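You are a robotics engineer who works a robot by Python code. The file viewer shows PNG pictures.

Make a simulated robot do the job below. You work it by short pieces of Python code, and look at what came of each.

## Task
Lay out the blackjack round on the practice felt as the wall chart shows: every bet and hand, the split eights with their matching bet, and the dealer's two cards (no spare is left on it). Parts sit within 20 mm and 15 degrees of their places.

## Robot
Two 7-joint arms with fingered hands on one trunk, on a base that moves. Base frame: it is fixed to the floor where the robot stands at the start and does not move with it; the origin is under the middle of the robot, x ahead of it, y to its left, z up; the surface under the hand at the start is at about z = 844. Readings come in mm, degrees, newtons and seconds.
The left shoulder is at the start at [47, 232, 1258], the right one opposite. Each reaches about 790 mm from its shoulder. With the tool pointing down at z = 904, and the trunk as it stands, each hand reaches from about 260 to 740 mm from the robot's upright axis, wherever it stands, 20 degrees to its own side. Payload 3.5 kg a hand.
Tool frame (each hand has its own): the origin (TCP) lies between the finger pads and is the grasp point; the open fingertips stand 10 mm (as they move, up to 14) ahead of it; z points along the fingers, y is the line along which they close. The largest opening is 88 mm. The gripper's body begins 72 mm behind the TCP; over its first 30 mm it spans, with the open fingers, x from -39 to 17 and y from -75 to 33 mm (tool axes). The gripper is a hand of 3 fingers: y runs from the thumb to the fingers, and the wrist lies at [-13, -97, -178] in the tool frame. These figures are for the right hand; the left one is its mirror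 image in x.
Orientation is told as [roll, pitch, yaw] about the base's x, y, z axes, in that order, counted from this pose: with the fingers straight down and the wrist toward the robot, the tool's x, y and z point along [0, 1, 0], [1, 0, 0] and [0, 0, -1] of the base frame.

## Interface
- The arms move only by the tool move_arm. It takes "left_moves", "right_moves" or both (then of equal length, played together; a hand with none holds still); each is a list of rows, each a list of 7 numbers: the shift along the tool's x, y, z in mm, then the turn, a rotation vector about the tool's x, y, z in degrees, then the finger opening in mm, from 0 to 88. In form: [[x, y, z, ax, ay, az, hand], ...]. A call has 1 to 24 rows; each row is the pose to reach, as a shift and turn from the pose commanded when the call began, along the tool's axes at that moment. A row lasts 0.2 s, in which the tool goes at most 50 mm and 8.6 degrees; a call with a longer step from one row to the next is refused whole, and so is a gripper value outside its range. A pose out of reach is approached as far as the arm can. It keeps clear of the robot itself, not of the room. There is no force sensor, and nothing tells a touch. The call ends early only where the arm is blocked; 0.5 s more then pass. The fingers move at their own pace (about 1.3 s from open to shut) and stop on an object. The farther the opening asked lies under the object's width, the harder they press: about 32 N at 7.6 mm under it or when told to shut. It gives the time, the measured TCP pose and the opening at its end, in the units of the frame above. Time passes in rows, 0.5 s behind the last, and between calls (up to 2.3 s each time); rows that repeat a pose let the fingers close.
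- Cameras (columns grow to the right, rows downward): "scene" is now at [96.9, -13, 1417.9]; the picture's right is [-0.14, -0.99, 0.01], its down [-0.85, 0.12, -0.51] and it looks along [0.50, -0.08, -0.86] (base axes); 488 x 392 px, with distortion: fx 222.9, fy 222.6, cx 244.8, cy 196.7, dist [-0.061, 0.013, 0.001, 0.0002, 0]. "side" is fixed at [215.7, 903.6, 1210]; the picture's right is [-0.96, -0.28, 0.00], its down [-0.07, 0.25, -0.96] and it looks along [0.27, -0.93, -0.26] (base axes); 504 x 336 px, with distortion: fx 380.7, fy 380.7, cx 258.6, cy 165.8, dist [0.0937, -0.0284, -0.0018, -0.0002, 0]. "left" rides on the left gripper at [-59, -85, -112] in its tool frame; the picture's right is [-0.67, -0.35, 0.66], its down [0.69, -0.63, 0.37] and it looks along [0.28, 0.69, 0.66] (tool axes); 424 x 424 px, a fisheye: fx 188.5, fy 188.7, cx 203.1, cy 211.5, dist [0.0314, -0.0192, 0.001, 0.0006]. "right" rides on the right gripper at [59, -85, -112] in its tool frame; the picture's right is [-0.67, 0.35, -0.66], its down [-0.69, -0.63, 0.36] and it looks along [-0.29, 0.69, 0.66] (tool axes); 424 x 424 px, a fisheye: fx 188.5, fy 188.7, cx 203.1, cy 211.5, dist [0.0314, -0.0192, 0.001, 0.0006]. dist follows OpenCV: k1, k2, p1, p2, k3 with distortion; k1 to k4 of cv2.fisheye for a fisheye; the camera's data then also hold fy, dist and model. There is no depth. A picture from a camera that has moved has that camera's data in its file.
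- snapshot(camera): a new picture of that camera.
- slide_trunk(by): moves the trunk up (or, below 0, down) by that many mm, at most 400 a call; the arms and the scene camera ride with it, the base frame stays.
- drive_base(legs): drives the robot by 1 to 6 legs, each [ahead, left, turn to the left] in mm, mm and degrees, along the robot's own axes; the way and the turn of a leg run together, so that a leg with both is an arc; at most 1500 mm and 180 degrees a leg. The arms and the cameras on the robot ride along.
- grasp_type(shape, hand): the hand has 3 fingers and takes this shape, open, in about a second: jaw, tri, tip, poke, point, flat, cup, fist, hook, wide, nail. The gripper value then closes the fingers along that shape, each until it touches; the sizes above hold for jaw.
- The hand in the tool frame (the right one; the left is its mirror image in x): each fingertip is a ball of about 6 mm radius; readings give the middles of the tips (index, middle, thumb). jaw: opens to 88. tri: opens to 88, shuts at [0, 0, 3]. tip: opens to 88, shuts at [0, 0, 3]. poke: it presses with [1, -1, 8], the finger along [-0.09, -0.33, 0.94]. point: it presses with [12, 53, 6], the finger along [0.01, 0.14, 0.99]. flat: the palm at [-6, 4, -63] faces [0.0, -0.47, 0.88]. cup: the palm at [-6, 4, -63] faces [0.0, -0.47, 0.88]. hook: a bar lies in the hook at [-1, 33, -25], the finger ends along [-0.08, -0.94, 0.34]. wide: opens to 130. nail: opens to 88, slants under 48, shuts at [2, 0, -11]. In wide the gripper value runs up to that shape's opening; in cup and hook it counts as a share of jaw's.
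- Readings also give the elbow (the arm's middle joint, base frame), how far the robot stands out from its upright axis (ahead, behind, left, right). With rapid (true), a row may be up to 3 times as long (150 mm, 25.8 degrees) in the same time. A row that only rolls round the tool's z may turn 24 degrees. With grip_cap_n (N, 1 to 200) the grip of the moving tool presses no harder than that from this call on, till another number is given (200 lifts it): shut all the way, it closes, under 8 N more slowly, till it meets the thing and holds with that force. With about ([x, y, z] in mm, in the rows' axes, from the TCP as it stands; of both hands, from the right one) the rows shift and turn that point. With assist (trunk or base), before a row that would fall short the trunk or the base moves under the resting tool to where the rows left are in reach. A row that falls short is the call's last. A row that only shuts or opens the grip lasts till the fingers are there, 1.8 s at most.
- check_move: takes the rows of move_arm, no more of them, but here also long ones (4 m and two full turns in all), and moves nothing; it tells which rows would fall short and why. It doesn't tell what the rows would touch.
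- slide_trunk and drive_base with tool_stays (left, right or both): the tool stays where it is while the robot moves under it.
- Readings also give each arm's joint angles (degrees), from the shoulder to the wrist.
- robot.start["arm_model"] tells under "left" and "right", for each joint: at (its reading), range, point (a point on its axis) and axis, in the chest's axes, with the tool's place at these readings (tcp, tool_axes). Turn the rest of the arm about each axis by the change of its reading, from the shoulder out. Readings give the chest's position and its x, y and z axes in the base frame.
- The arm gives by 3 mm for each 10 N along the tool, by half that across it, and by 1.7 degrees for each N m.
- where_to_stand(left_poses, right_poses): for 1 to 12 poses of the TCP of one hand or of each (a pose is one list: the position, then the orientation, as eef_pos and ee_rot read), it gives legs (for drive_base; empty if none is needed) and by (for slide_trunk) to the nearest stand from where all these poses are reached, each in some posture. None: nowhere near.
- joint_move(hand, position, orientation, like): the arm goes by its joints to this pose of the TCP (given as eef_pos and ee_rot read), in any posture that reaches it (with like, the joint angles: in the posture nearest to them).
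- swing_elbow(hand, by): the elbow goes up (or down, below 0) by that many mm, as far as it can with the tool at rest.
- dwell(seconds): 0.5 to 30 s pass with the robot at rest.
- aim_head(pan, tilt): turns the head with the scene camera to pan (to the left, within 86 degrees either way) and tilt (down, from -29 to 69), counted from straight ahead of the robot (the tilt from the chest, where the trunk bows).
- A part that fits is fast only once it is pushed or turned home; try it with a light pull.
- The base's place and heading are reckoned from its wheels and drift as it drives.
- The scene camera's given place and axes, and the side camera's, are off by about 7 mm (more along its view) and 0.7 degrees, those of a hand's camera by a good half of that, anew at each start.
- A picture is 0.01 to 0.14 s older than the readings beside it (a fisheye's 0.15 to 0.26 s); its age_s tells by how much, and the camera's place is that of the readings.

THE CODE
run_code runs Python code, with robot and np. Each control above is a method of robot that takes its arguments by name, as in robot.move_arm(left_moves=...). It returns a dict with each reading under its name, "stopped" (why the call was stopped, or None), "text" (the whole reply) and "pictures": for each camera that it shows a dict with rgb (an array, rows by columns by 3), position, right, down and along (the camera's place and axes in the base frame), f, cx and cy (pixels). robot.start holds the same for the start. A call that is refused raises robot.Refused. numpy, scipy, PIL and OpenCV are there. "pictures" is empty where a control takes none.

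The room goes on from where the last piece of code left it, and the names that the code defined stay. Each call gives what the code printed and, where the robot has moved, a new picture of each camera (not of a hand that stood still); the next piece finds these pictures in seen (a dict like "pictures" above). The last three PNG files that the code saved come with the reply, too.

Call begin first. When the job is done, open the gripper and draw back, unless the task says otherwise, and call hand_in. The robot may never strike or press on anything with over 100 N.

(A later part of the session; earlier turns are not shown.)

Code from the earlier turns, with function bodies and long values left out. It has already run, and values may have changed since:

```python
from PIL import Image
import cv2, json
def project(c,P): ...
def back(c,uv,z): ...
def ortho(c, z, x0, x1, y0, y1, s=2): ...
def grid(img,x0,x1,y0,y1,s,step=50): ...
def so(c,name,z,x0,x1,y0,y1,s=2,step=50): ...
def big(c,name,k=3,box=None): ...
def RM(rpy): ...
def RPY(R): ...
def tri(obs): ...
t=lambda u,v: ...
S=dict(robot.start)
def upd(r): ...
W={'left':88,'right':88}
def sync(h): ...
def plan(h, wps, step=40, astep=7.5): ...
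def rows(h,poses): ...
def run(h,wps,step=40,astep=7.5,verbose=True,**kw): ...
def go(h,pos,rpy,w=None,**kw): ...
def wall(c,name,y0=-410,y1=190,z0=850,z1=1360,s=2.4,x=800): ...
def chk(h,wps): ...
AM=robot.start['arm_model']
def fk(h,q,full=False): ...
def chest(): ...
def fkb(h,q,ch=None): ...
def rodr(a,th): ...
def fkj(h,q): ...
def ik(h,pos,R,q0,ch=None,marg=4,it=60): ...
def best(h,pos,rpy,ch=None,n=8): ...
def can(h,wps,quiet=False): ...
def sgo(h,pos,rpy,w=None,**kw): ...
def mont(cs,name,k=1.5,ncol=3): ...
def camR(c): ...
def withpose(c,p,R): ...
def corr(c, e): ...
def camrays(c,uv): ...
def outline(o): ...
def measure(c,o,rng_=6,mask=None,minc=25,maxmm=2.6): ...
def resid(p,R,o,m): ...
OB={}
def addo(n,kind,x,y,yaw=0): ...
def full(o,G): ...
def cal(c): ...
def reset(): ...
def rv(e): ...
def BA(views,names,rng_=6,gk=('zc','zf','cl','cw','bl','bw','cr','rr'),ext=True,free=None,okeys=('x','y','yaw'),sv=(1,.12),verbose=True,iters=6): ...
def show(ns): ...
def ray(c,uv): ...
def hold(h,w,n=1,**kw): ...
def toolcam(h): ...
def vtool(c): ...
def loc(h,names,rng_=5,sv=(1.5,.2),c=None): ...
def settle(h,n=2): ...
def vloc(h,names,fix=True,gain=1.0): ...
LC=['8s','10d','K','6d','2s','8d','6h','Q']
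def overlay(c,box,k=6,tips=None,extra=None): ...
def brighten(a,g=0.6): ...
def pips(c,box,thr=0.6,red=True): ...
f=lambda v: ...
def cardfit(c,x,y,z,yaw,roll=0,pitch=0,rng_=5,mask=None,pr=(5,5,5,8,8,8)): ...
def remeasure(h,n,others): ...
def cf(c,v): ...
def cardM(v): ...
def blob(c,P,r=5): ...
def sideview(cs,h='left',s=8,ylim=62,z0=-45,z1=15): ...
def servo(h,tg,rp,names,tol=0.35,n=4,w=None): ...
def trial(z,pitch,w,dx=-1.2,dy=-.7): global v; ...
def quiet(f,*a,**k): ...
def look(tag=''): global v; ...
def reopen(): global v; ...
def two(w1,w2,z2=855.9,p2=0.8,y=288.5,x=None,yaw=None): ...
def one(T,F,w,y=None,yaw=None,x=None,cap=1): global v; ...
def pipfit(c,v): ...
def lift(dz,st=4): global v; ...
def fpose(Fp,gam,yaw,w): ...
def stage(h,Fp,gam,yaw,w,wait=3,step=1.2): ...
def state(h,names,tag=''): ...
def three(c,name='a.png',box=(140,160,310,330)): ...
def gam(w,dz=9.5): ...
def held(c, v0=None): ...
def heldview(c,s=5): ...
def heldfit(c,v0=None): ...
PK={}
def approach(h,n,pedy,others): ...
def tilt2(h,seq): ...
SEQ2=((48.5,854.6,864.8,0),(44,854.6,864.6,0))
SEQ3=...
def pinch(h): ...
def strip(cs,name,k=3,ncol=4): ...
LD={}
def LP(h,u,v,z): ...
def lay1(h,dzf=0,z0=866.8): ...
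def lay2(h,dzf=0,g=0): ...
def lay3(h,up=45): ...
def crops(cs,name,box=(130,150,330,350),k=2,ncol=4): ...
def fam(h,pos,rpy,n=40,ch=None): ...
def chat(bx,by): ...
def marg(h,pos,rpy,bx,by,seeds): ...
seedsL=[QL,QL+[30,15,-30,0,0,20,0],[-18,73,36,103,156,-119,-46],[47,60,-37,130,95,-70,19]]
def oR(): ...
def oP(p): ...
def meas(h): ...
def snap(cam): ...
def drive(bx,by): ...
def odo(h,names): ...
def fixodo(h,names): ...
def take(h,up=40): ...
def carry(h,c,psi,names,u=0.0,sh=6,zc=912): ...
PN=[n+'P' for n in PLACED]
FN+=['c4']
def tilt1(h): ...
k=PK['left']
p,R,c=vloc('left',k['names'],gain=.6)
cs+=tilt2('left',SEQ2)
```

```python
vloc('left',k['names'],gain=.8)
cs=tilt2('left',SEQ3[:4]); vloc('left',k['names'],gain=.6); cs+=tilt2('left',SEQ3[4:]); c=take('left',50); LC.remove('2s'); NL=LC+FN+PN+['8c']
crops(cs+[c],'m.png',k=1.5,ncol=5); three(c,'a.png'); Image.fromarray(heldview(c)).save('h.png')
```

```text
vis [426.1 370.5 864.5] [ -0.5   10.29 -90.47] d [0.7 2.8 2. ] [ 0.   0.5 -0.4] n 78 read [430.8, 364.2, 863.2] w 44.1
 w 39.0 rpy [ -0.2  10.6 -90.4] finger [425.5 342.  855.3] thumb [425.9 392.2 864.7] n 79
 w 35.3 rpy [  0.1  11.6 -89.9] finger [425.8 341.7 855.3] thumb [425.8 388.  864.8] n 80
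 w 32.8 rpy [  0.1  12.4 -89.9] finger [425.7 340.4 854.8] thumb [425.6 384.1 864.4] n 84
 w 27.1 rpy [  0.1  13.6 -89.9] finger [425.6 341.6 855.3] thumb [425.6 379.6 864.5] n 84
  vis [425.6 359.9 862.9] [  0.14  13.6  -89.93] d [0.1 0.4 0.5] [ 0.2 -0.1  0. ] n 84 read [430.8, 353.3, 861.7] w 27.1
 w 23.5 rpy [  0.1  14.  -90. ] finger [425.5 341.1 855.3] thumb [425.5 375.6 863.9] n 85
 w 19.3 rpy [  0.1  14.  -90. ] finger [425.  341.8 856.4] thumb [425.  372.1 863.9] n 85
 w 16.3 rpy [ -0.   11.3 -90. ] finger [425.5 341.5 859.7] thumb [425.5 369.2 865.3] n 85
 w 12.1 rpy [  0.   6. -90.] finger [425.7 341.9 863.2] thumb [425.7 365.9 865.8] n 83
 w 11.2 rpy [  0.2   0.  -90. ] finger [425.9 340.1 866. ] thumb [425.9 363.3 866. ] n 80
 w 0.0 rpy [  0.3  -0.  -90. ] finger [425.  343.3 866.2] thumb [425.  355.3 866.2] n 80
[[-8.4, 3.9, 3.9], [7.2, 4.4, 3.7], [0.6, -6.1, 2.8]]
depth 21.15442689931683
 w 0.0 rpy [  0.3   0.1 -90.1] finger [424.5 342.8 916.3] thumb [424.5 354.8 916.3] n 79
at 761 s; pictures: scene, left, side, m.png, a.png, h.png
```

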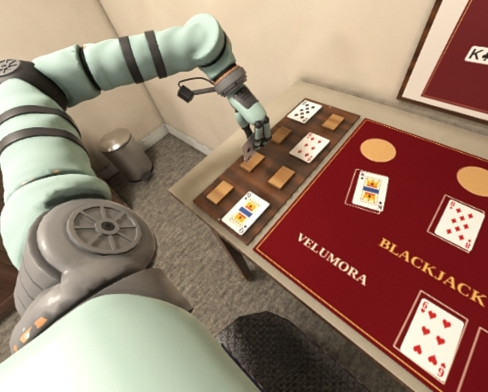

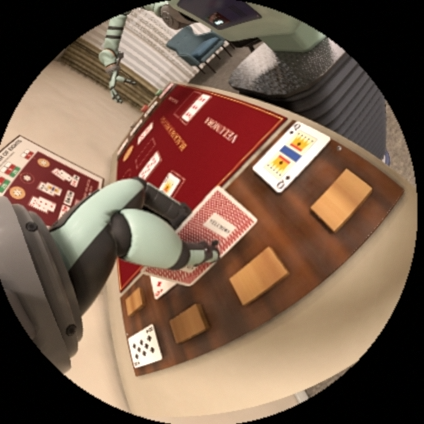

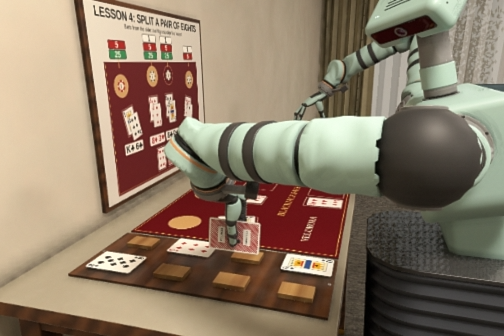

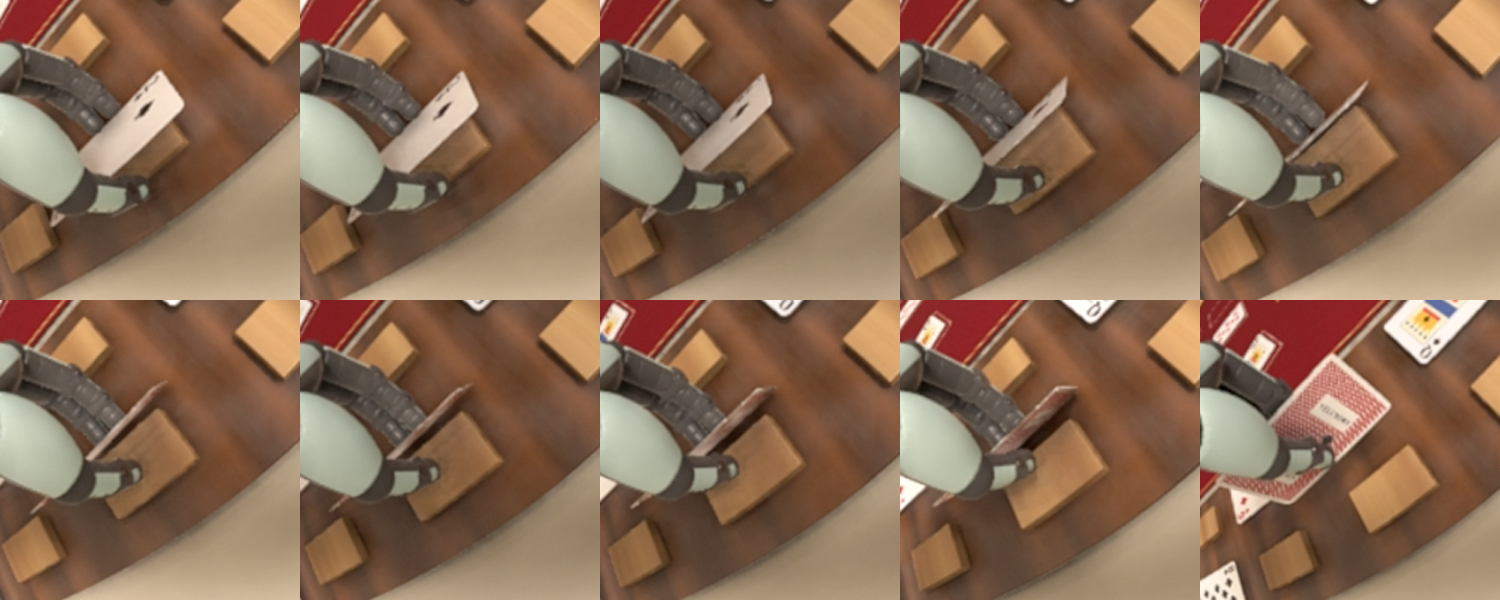

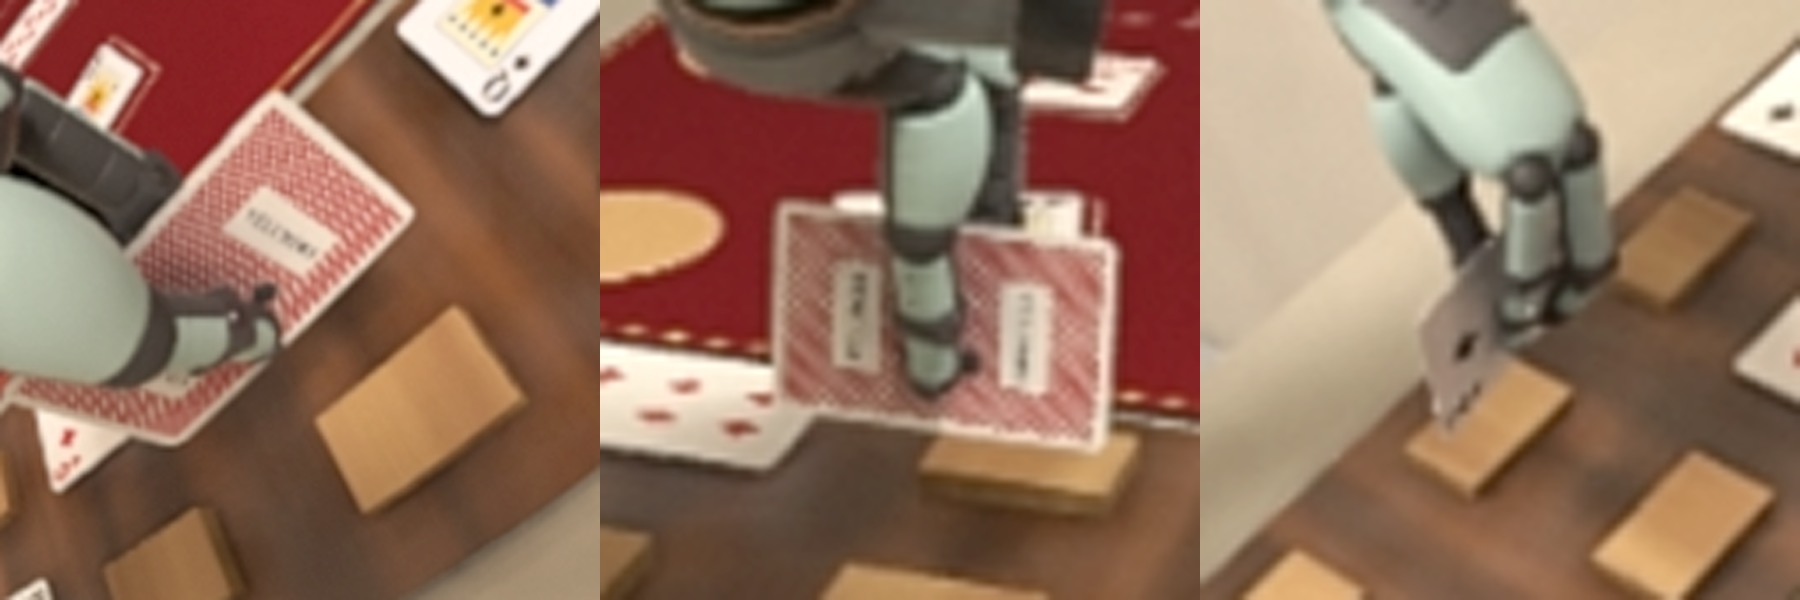

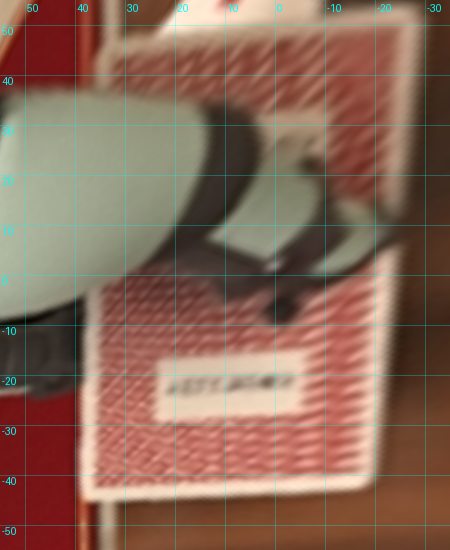

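```python
def second(b):
    o=OB[b]; a=np.radians(o['yaw']); return np.array([o['x']-28*np.cos(a)+20*np.sin(a),o['y']-28*np.sin(a)-20*np.cos(a)])
def lay1(h,dzf=0,z0=866.8,dt=0):
    k=LD[h]; u=k['u']; sh=k['sh']; out=[]
    go(h,LP(h,u,26.7-sh,z0+dzf),[0,-12,k['Y']],0,step=3,verbose=False); p,R,c=quiet(vloc,h,k['names']); print('down',np.round(p,1)); out.append(c)
    for w,yf,zf,g in((10,-3.5,863.5,-12),(16,-4.5,857.5,-6+gam(16,dt/2)),(22,-5,853,gam(22,dt))):
        stage(h,LP(h,u,28.7-yf-sh,zf+dzf),g,k['Y'],w,wait=1,step=2); out.append(state(h,k['names']))
    quiet(vloc,h,k['names'],gain=.7)
    return out
def lay2(h,dzf=0,dt=0):
    k=LD[h]; u=k['u']; sh=k['sh']; out=[]
    for w in(30,38,45,51,57,66):
        stage(h,LP(h,u,33.7-sh,852+dzf),gam(w,dt),k['Y'],w,wait=0,step=2); out.append(state(h,k['names']))
    return out
sgo('left',[500,100,925],[0,-3,-92],0,step=25,verbose=False)
drive(5,-140); fixodo('left',NL)
sgo('left',[490,-200,925],[0,-3,-98],0,step=25,verbose=False); c1=vloc('left',NL)[2]
print(second('b4'))
c=carry('left',second('b4'),-13.7,NL,u=-1.5); three(c,'a.png')
```

```text
q [83.2, 59.1, -56.2, 102.1, 131.5, -75.8, -14.3] elbow [350.1, 430.8, 1060.0]
base [6.7, -131.2, 0.2] None t 766.2
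odo: vis-read [ 1.  -2.1 -0.3] [-0.5  -0.15 -0.16] n 142
  vis [502.4 -56.2 924. ] [  0.02  -3.43 -91.99] d [-0.2 -1.1  0.4] [-0.3 -0.1 -0.1] n 142 read [504.3, -59.2, 923.8] w 0.0
ODO [-2.56310794  2.65570148  0.1141329 ]
   q [93.1, 36.5, -61.9, 91.0, 124.0, -74.5, -6.9] elbow [406.8, 164.2, 1057.6]
  vis [ 489.9 -199.7  922.2] [ -0.15  -2.75 -97.83] d [-0.1  0.3 -2.8] [0.3 0.1 0.2] n 91 read [492.4, -202.3, 923.6] w 0.0
[ 470.68268757 -328.21620714]
elbow [401.4, 27.1, 1048.4] [98.6, 10.5, -61.6, 67.1, 120.9, -72.0, -13.9]
  vis [ 463.8 -348.1  879.8] [  -0.09  -11.55 -103.61] d [-0.5 -0.1 -0.2] [ 0.5 -0.   0.1] n 50 read [464.6, -349.5, 879.1] w 0.0
elbow [401.1, 41.6, 1015.1]
at 774 s; pictures: scene, right, left, side, a.png
```

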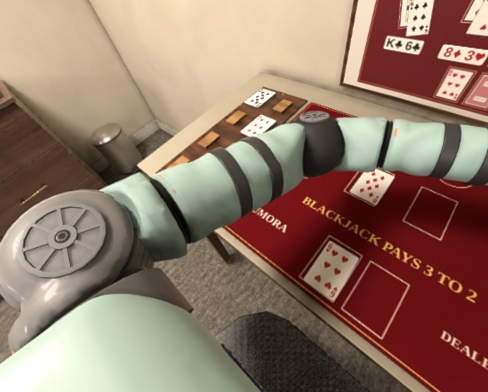

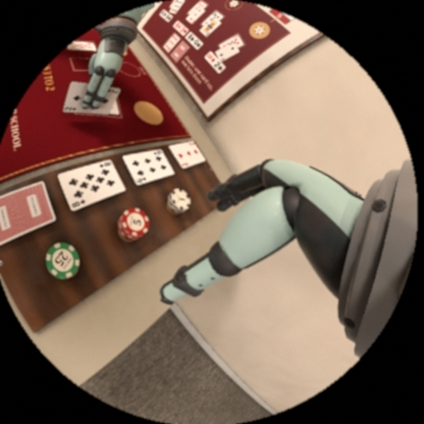

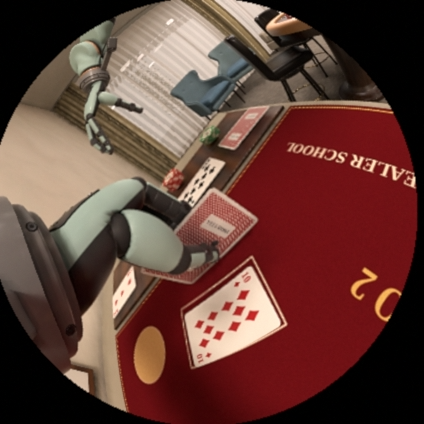

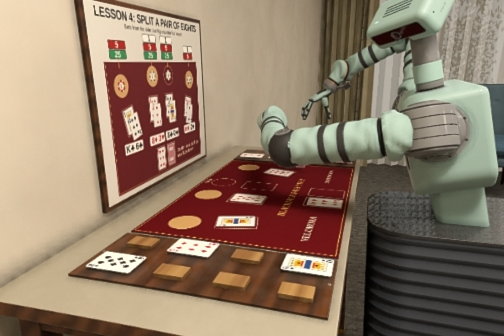

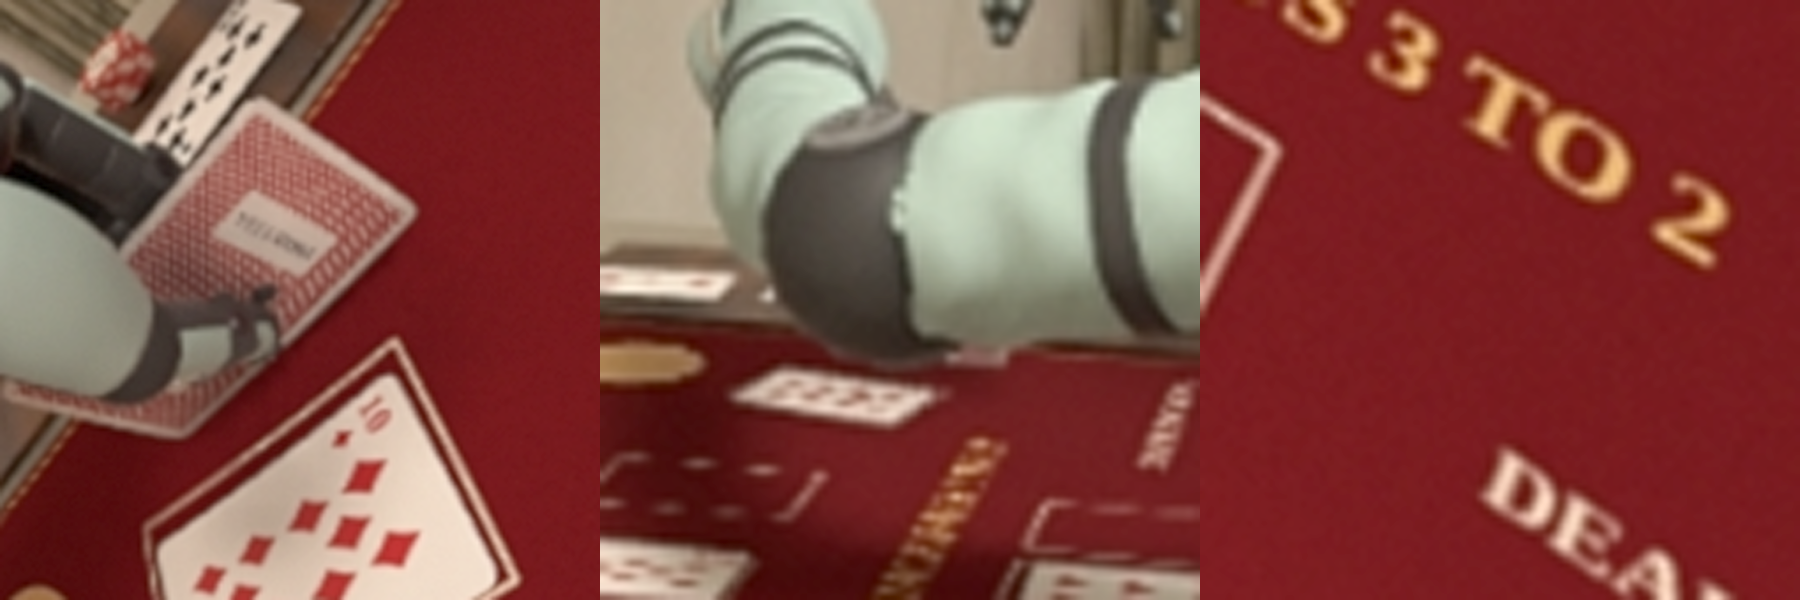

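```python
cs=lay1('left',0,867.0,dt=2.2); crops(cs,'m.png',k=2,ncol=4); three(cs[-1],'a.png')
```

```text
down [ 463.6 -348.2  867.8]
 w 8.0 rpy [  -0.1  -12.2 -103.4] finger [ 463.7 -352.8  864. ] thumb [ 468.2 -333.8  859.7] n 50
 w 14.4 rpy [   0.3   -4.  -103.6] finger [ 463.3 -353.4  857.9] thumb [ 469.5 -327.8  856.1] n 50
 w 19.5 rpy [   0.1    3.5 -103.8] finger [ 463.8 -352.2  852.3] thumb [ 471.3 -321.7  854.2] n 49
at 782 s; pictures: scene, left, side, m.png, a.png
```

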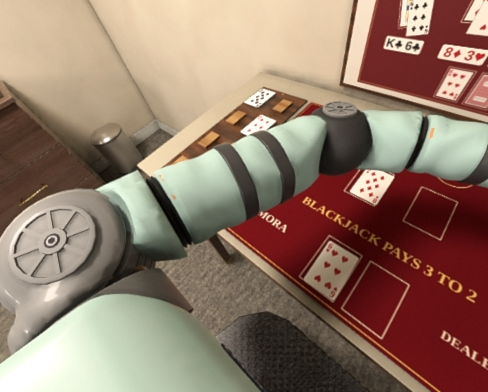

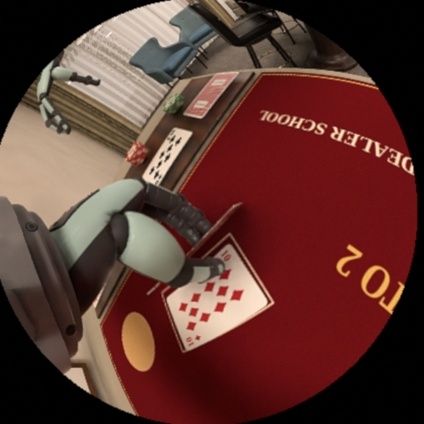

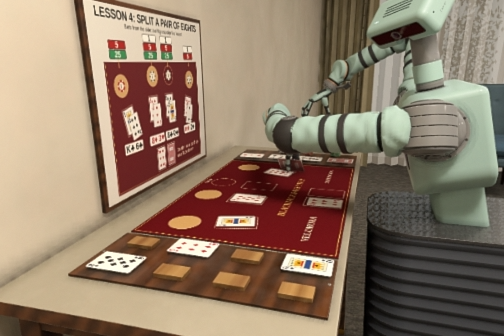

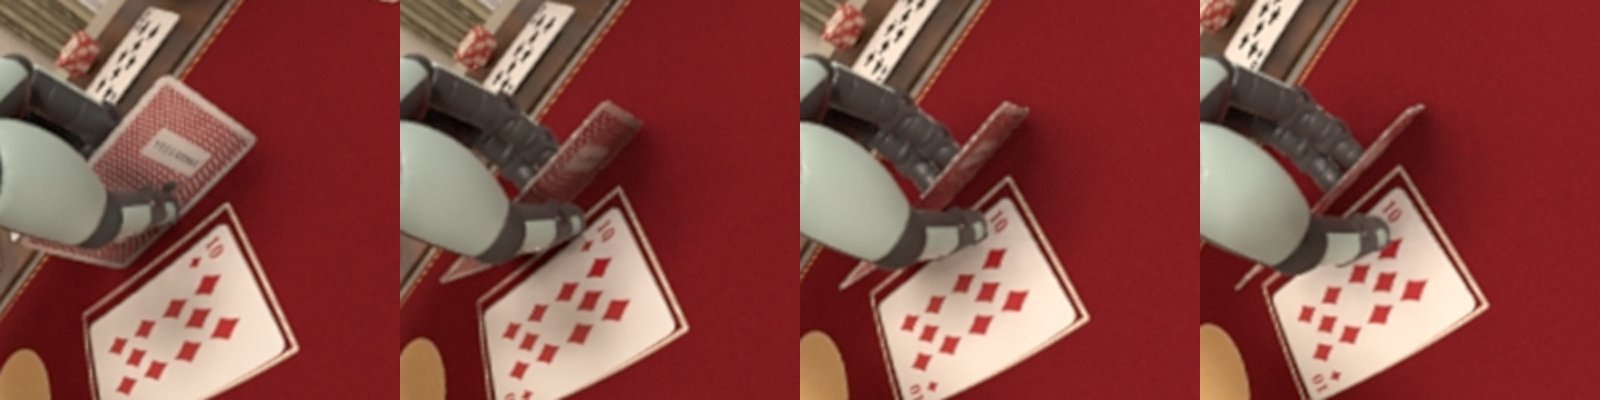

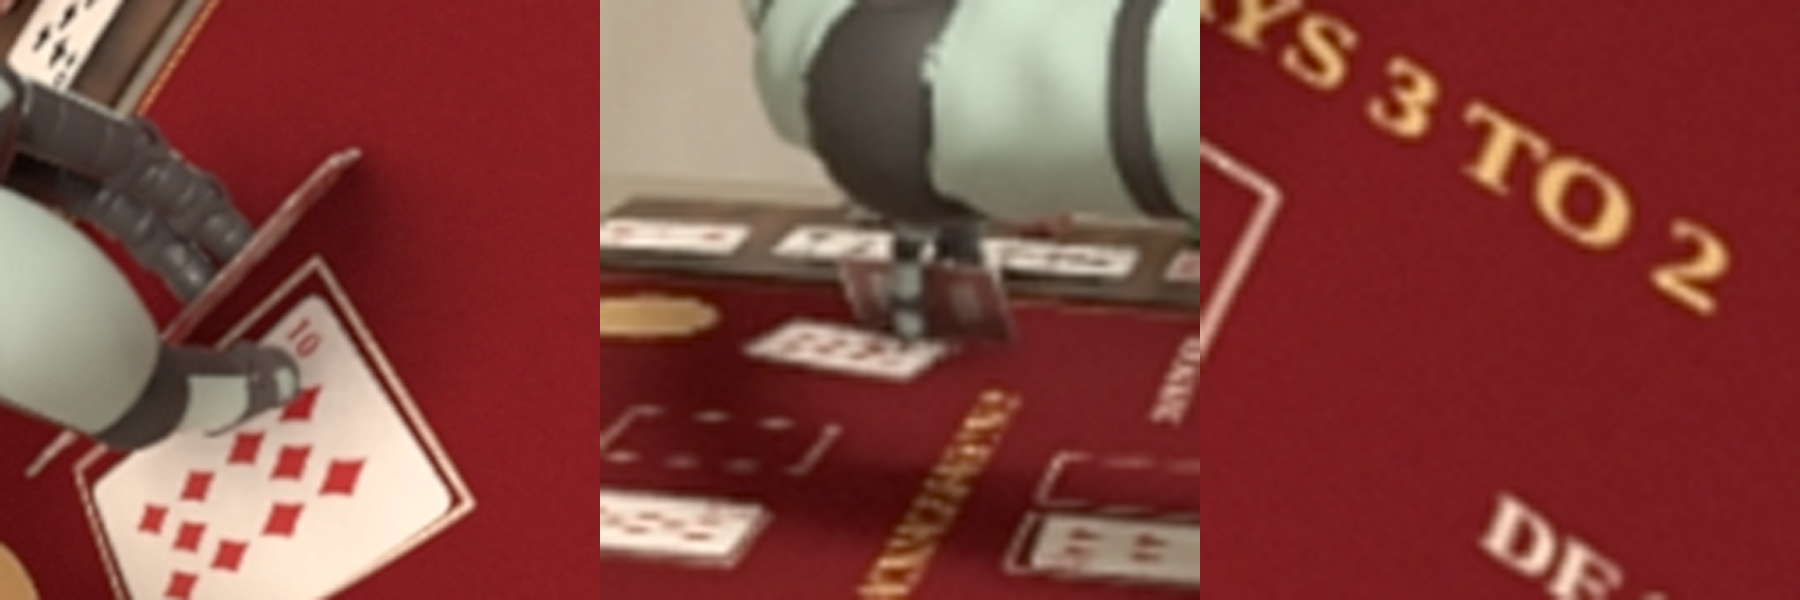

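```python
cs=lay2('left',-0.7,dt=2.2); c=lay3('left'); crops(cs+[c],'m.png',k=2,ncol=4)
x,y=second('b4'); v,k=cardfit(c,x,y,847.4,-13.7,rng_=8,pr=(10,10,.3,.3,.3,10)); print(v,k)
Image.fromarray(np.array(grid(ortho(cal(c),847,400,580,-400,-250,4),400,580,-400,-250,4,20))).save('o.png')
```

```text
w 28.4 rpy [   0.2    3.5 -104.5] finger [ 462.9 -352.2  850. ] thumb [ 473.  -313.1  852.5] n 61
 w 37.3 rpy [   0.5    3.1 -104.3] finger [ 462.5 -353.4  850.2] thumb [ 474.7 -305.7  852.9] n 54
 w 44.4 rpy [  -0.3    2.4 -103.7] finger [ 462.6 -354.9  852.4] thumb [ 476.  -300.1  854.8] n 44
 w 49.6 rpy [   0.1    2.2 -103.8] finger [ 462.8 -354.1  852.2] thumb [ 477.5 -294.4  854.5] n 42
 w 55.4 rpy [   0.2    2.1 -103.9] finger [ 462.6 -353.1  851.7] thumb [ 478.7 -287.7  854.2] n 42
 w 64.9 rpy [  -0.1    1.7 -103.9] finger [ 462.5 -353.5  852.3] thumb [ 480.9 -278.9  854.6] n 41
[ 468.50210844 -329.0681538   847.33169001    0.11590541   -0.0193658
  -11.27337228] 19
at 794 s; pictures: scene, left, side, m.png, o.png
```

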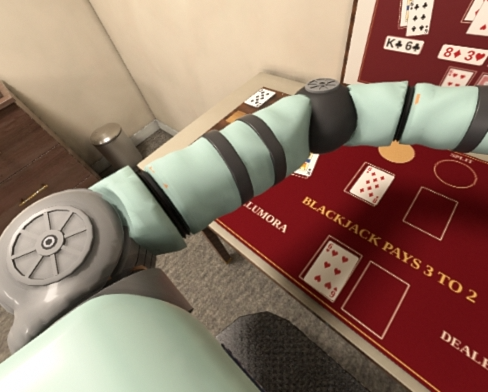

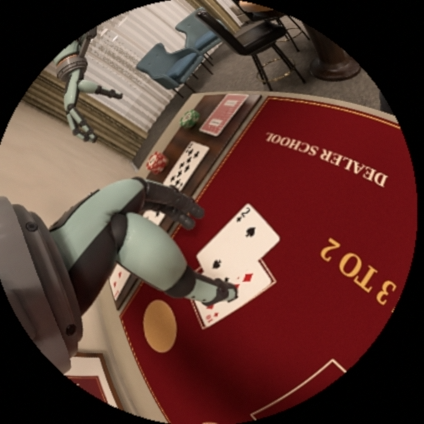

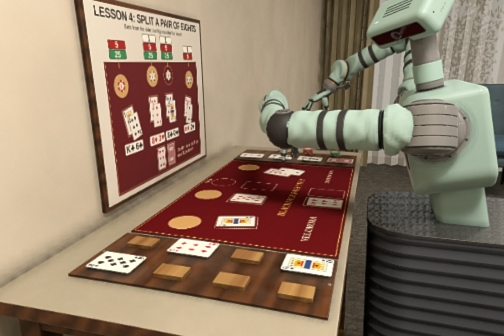

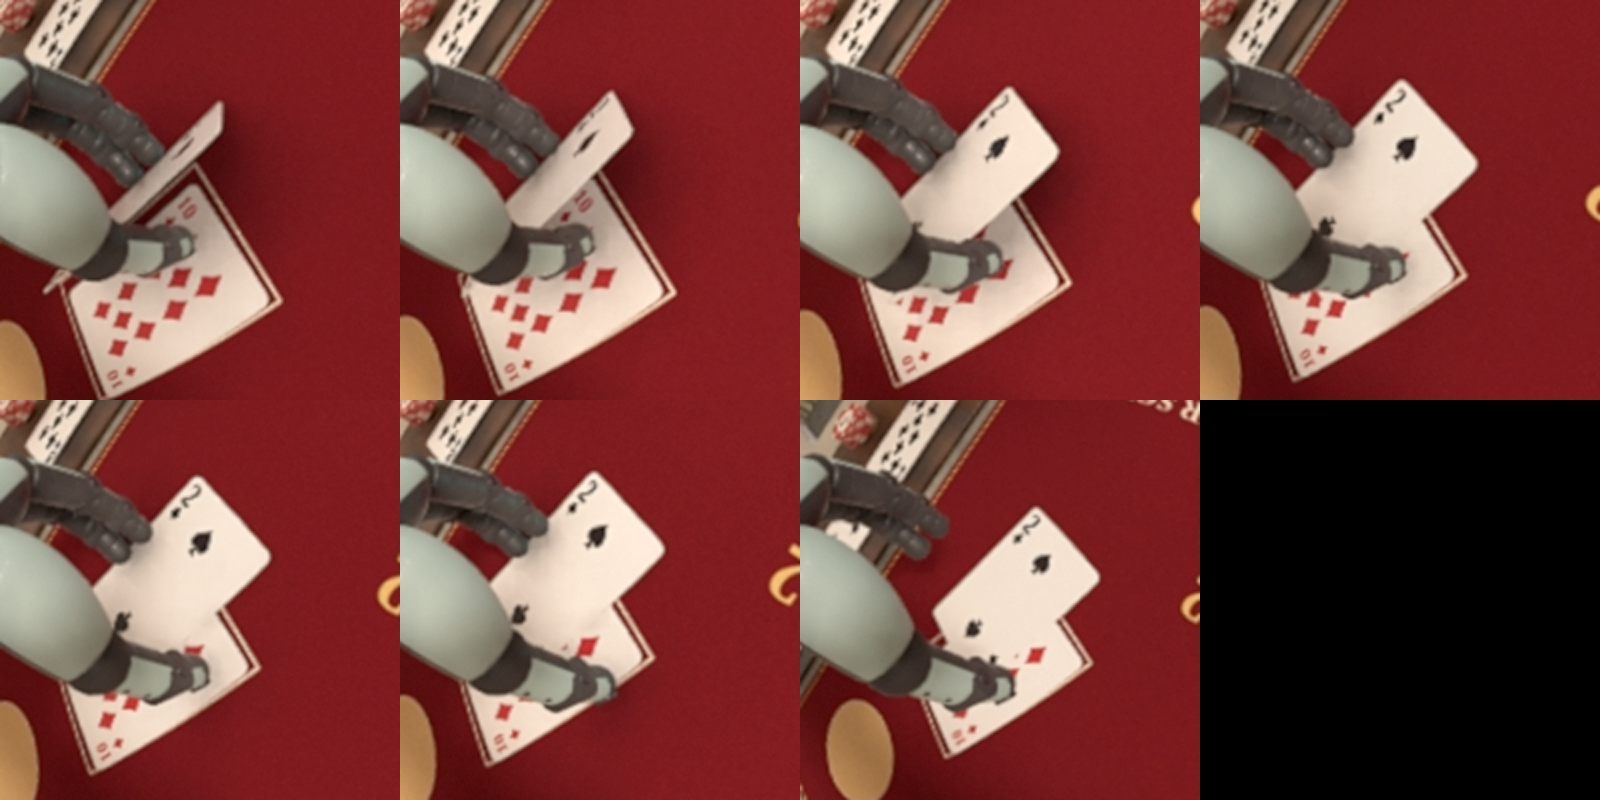

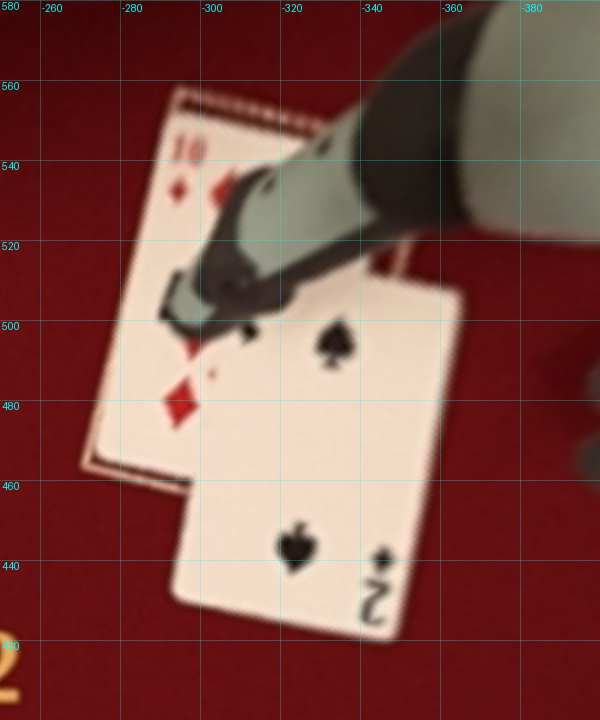

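```python
OB['2sP']=dict(kind='card',x=v[0],y=v[1],yaw=v[5],z=847.4); PN.append('2sP'); NL=LC+FN+PN+['8c']
sgo('left',[490,-200,940],[0,0,-95],64,step=25,verbose=False); cL1=vloc('left',NL)[2]
sgo('left',[470,120,990],[0,0,-80],64,step=35,verbose=False)
print(AM['right']['at'],AM['right']['range'],AM['left']['at']); print(S['right_joint angles'],S['right_eef_pos'],S['right_ee_rot'],S['robot x, y, heading'])
fam('right',[428,-479,858],[0,0,90])
```

```text
q [96.5, 37.1, -63.0, 91.7, 123.3, -75.3, -1.5] elbow [405.9, 160.2, 1075.0]
  vis [ 489.7 -198.7  940.4] [  0.25  -0.38 -94.94] d [-0.3  1.3  0.4] [-0.4 -0.2  0.1] n 120 read [492.0, -201.4, 940.5] w 63.7
   q [77.6, 91.3, -48.5, 109.8, 150.4, -82.1, -19.2] elbow [229.9, 373.5, 1129.4]
[2.32, 146.79, -39.04, 127.85, 43.44, 4.81, 85.37] [[-66.0, 170.0], [-23.0, 147.0], [-147.0, 147.0], [2.0, 144.0], [-164.0, 164.0], [-164.0, 164.0], [-172.0, 172.0]] [120.39, 33.64, -89.6, 101.48, 106.8, -91.22, 123.35]
[31.6, 142.4, -46.5, 109.6, -18.9, 40.9, 111.9] [421.7, -613.3, 993.2] [0.1, 0.1, 19.8] [6.7, -131.0, 0.2]
[  24.   63.    7.  105.  143. -121.  -21.] [ 177. -633.  937.]
[ 121.   12.  131.  106.  -51. -128. -132.] [ 400. -316. 1153.]
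[ -33.  140.    8.  100. -160.  -60. -104.] [ 230. -575. 1232.]
[ 34.  93. -27. 105. -76.  81.  81.] [ 171. -664. 1080.]
[110.   4. 118. 107.  22. 160. -69.] [ 404. -295. 1086.]
[112.   5. 121. 107.  28. 151. -61.] [ 404. -298. 1101.]
[ 51.  99. -50. 106. -67.  74.  78.] [ 177. -660. 1113.]
[ 61. 100. -62. 107. -64.  72.  77.] [ 180. -657. 1125.]
[ 74. 101. -77. 107. -61.  70.  75.] [ 183. -654. 1136.]
[ 86. 101. -91. 107. -59.  68.  74.] [ 186. -651. 1145.]
[ 118.   99. -128.  107.  -51.   64.   70.] [ 196. -641. 1172.]
[-38. 131.  22. 100. -28.  61.  56.] [ 210. -605. 1206.]
[-32. 143.   5. 100.  -7.  60.  39.] [ 238. -563. 1239.]
at 798 s; pictures: scene, left, side
```

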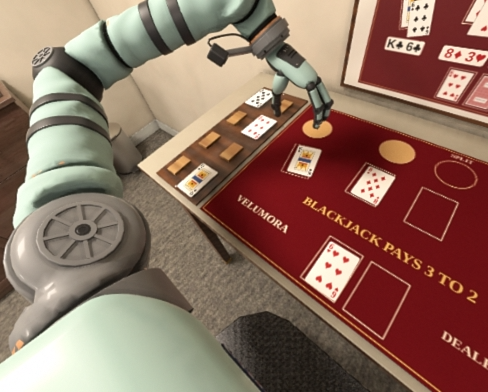

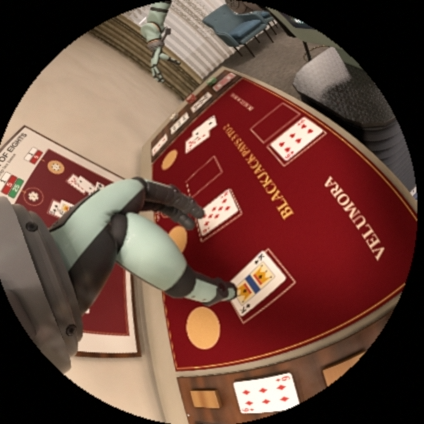

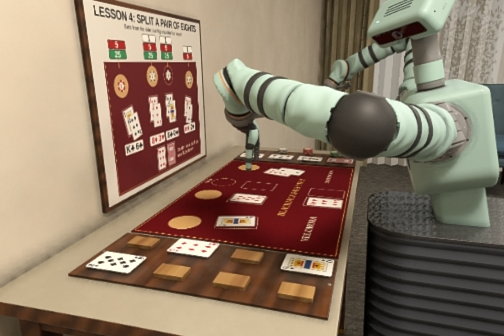

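```python
upd(robot.grasp_type(shape='tri',hand='right')); sync('right'); W['right']=88
upd(robot.aim_head(pan=-35,tilt=48))
RV=[]
for pos,rp in(([430,-580,960],[0,0,30]),([440,-500,930],[0,0,60]),([430,-480,915],[0,0,90]),([540,-480,915],[0,0,90]),([560,-380,940],[0,8,75]),([500,-260,920],[0,-8,90]),([520,-230,930],[0,0,50]),([480,-380,930],[0,0,20])):
    r=sgo('right',pos,rp,64,step=30,verbose=False)
    if r is None: continue
    settle('right'); RV.append(snap('right'))
Image.fromarray(np.vstack([np.hstack([c['rgb'] for c in (RV+RV)[i:i+4]]) for i in(0,4)])).save('m.png')
```

```text
q [29.5, 136.0, -42.6, 111.5, -21.9, 39.2, 107.3] elbow [98.7, -598.7, 1268.2]
   q [13.4, 120.4, -14.5, 109.7, -42.3, 53.2, 99.5] elbow [134.8, -639.8, 1208.5]
   q [-24.7, 126.5, 18.9, 100.5, -37.8, 71.2, 63.1] elbow [183.4, -619.2, 1211.9]
   q [-56.3, 146.8, 39.4, 64.8, -28.6, 85.2, 49.3] elbow [281.6, -553.9, 1192.2]
   q [-62.4, 146.3, 69.8, 77.5, -57.7, 69.1, 101.8] elbow [288.2, -550.5, 1189.7]
right hand would fall short: row 1 (row 1: joint 1, 2 at its end (1 is at the shoulder); short by 20.0 mm and 3.0 degrees; another posture of the arm reaches the last pose; with assist the robot looks for a place from which the rows are in reach)
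right hand would fall short: row 1 (row 1: joint 1, 2 at its end (1 is at the shoulder); short by 37.0 mm and 6.0 degrees; another posture of the arm reaches the last pose; with assist the robot looks for a place from which the rows are in reach)
right hand would fall short: row 1 (row 1: joint 2, 7 at its end (1 is at the shoulder); short by 17.0 mm and 12.0 degrees; another posture of the arm reaches the last pose; with assist the robot looks for a place from which the rows are in reach)
at 812 s; pictures: scene, right, side, m.png
```

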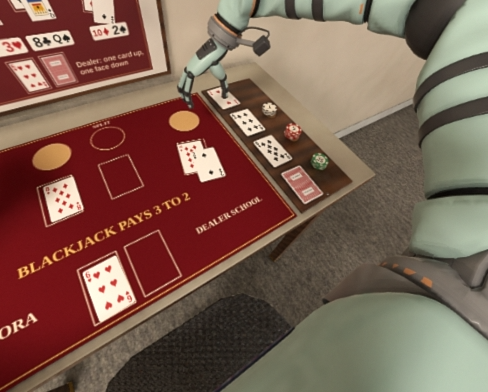

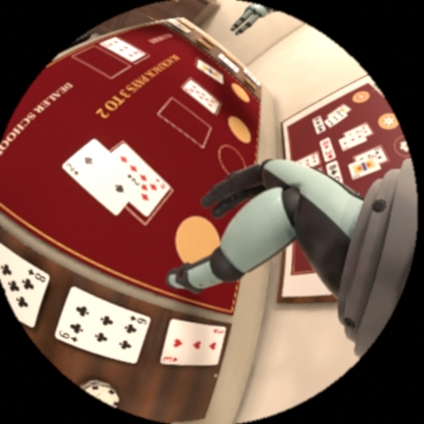

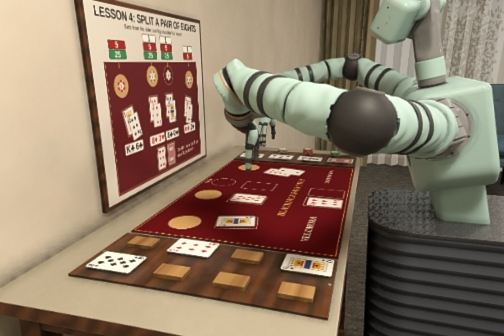

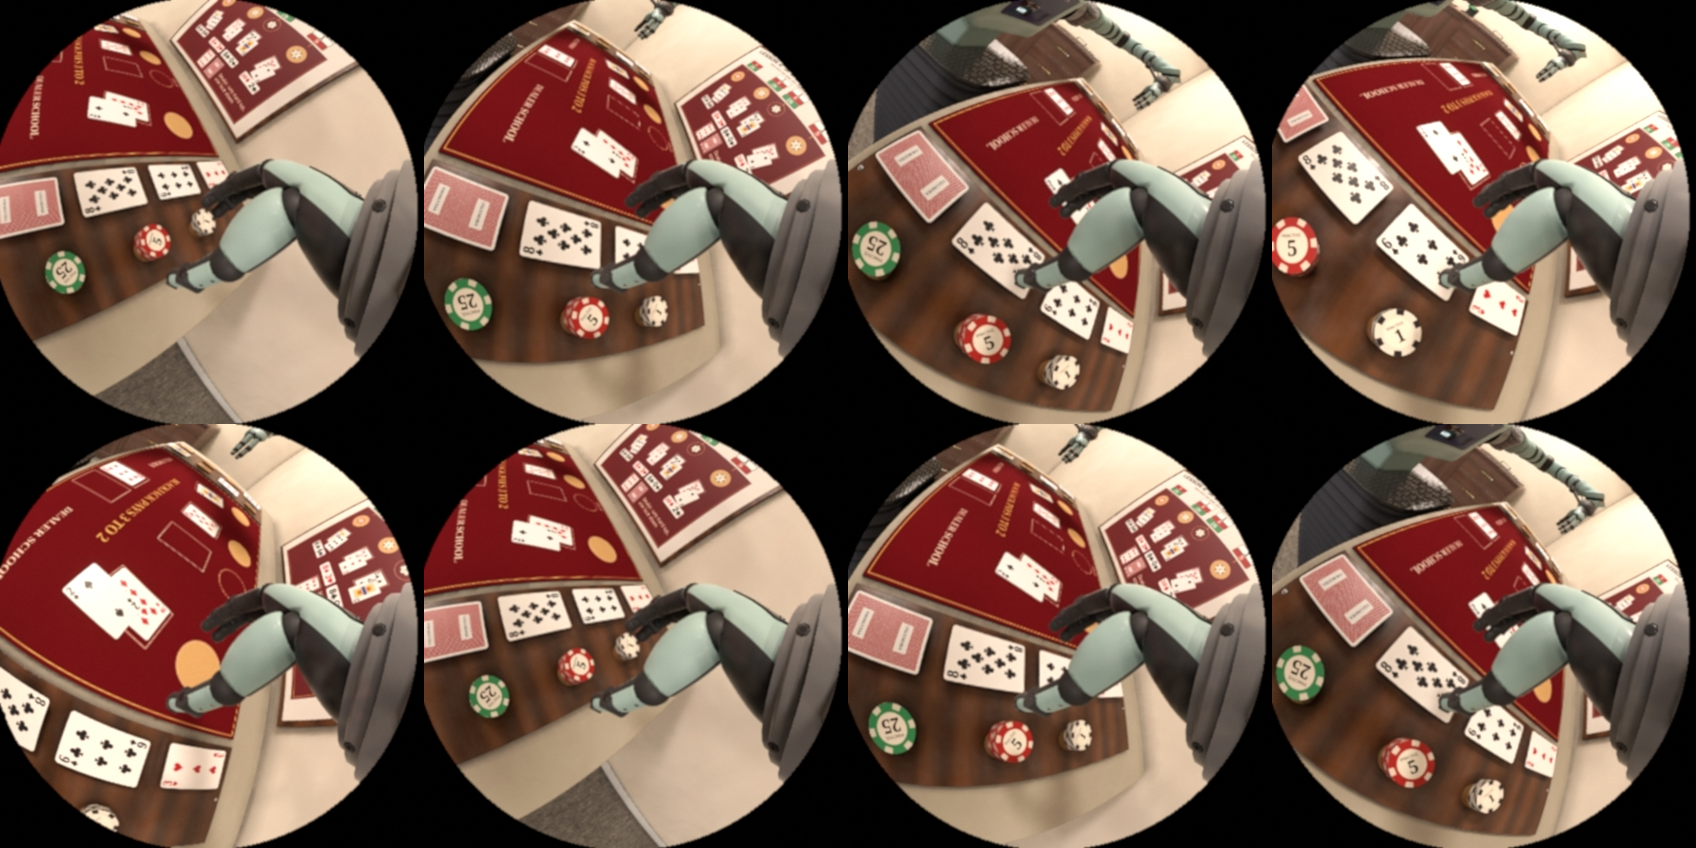

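```python
seedsA=[[51,99,-50,106,-67,74,78],[80,70,-55,90,-70,75,110],[90,40,-60,90,-90,75,130],[90,30,-60,110,-100,70,150]]
T={'bk':([315,-480,858],[0,0,90]),'8c':([428,-480,858],[0,0,90]),'6c':([538,-480,858],[0,0,90]),'3h':([650,-480,858],[0,0,90]),'dr':([324,-118,866],[0,-12,90]),'b3':([527,-130,866],[0,-12,90]),'b2s':([499,-31,866],[0,-12,90]),'b1s':([475,118,866],[0,-12,104])}
print(list(T))
for bx,by in((5,-300),(5,-220),(5,-130),(5,-50),(-70,-220),(-70,-130)):
    print(bx,by,[int(marg('right',*T[k],bx,by,seedsA)[0]) for k in T],[int(marg('right',*T[k],bx,by,seedsL)[0]) for k in T])
for k in T: m=marg('right',*T[k],5,-130,seedsA); print(k,None if m[1] is None else (np.round(m[1]),np.round(m[2])))
```

```text
['bk', '8c', '6c', '3h', 'dr', 'b3', 'b2s', 'b1s']
5 -300 [0, 24, 52, 22, -99, 40, 24, -99] [1, 25, 37, 21, 31, 42, 23, -99]
5 -220 [5, 28, 57, 14, -99, 41, 32, -99] [8, 30, 30, 13, 17, 44, 41, -99]
5 -130 [17, 38, 51, -99, 0, 49, 33, 26] [19, 20, 22, -99, 6, 37, 50, 25]
5 -50 [24, 47, 36, -99, 2, 49, 40, 43] [12, 13, 16, -99, 2, 27, 43, 38]
-70 -220 [20, 47, 35, -99, 7, 29, 18, -99] [22, 30, 31, -99, 31, 29, 18, -99]
-70 -130 [30, 57, 20, -99, 17, 40, 39, -99] [21, 21, 19, -99, 21, 40, 39, -99]
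bk (array([ 37., 121., -54., 127., -44.,  55.,  65.]), array([ 108., -640., 1210.]))
8c (array([ 49.,  97., -49., 105., -68.,  74.,  78.]), array([ 176., -659., 1113.]))
6c (array([ 71.,  78., -62.,  77., -77.,  89.,  70.]), array([ 269., -620., 1077.]))
3h None
dr (array([  69.,   52.,  -62.,  137., -127.,   57.,  172.]), array([ 337., -535.,  989.]))
b3 (array([ 82.,  47., -66.,  91., -84.,  56., 123.]), array([ 373., -495., 1033.]))
b2s (array([  81.,   31.,  -61.,   89., -104.,   59.,  138.]), array([ 389., -422.,  999.]))
b1s (array([ 97.,   4., -70.,  53., -82.,  59., 114.]), array([ 384., -260., 1037.]))
at 812 s; pictures: none, as the robot has not moved
```

```python
r=sgo('right',[450,-450,1020],[0,0,80],64,step=30,verbose=False)
q1=marg('right',[450,-450,1020],[0,0,80],*S['robot x, y, heading'][:2],seedsL); print(q1)
q0=np.array(S['right_joint angles'])
for t in np.linspace(0,1,9):
    q=q0+(q1[1]-q0)*t; p,Q,J,pts=fkj('right',q); cp,cR=chest(); print(np.round(cp+cR@p),np.round(cp+cR@pts[3]),np.round(cp+cR@pts[5]))
```

```text
q [-41.0, 119.2, 60.3, 97.2, -57.9, 83.1, 92.1] elbow [167.4, -629.3, 1196.2]
(np.float64(5.532124042489471), array([ 52.3204351 ,  92.68603283, -17.63219581, 104.02314912,
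       158.46787596, -99.11803233, -17.77044001]), array([ 194.6580038 , -656.28933182, 1109.13375109]))
[ 451. -452. 1024.] [ 170. -632. 1196.] [ 445. -549. 1202.]
[ 502. -421. 1090.] [ 153. -639. 1193.] [ 431. -567. 1212.]
[ 551. -436. 1168.] [ 141. -646. 1184.] [ 419. -582. 1217.]
[ 588. -495. 1213.] [ 134. -653. 1171.] [ 411. -594. 1216.]
[ 607. -559. 1200.] [ 133. -659. 1155.] [ 409. -600. 1211.]
[ 603. -585. 1139.] [ 139. -663. 1139.] [ 412. -599. 1205.]
[ 572. -559. 1069.] [ 153. -664. 1125.] [ 420. -590. 1199.]
[ 516. -502. 1026.] [ 172. -662. 1114.] [ 432. -573. 1196.]
[ 450. -450. 1020.] [ 195. -656. 1109.] [ 445. -547. 1198.]
at 813 s; pictures: scene, right, side
```

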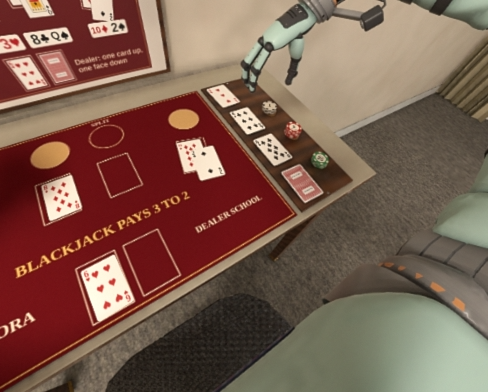

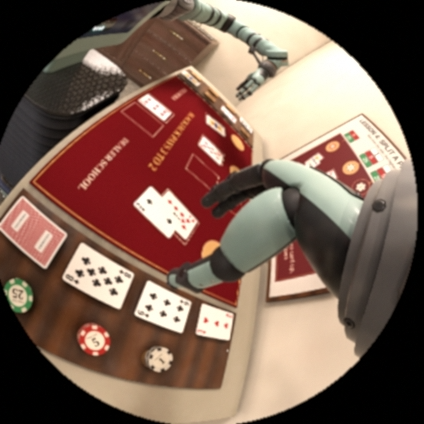

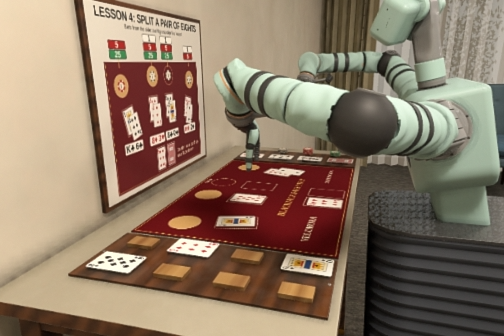

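```python
settle('right'); RV.append(snap('right'))
tg=[480,-370,1020]; q1=marg('right',tg,[0,0,80],*S['robot x, y, heading'][:2],seedsL); print(q1)
try:
    r=upd(robot.joint_move(hand='right',position=tg,orientation=[0,0,80],like=[float(a) for a in q1[1]])); print(r['text'][:400]); sync('right')
except robot.Refused as e: print('refused',e)
print(S['right_joint angles'],S['right_elbow'])
```

```text
(np.float64(16.66303308290688), array([ 67.9580248 ,  78.33795437, -26.9363164 , 105.32216105,
       147.33696692, -99.36997007,  -3.12646611]), array([ 265.10466522, -626.11879793, 1082.06573924]))
time_s: 817.5
left_eef_pos: [469.8, 115.8, 991.7]
left_ee_rot: [0.0, 0.1, -79.9]
left_width: 63.7
left_shape: tri
left_fingertips: [[-7.3, 37.9, 3.5], [7.1, 38.3, 4.4], [0.2, -38.3, 1.3]]
left_joint angles: [77.4, 91.2, -49.3, 109.9, 149.9, -81.5, -19.6]
left_elbow: [228.9, 371.3, 1132.0]
right_eef_pos: [478.4, -369.7, 1021.1]
right_ee_rot: [-0.2, 0.1, 80.2]
right_width: 63.2
right_shape: tri
righ
[69.2, 79.3, -28.2, 106.1, 147.8, -98.4, -3.4] [261.1, -626.0, 1088.4]
at 818 s; pictures: scene, right, side
```

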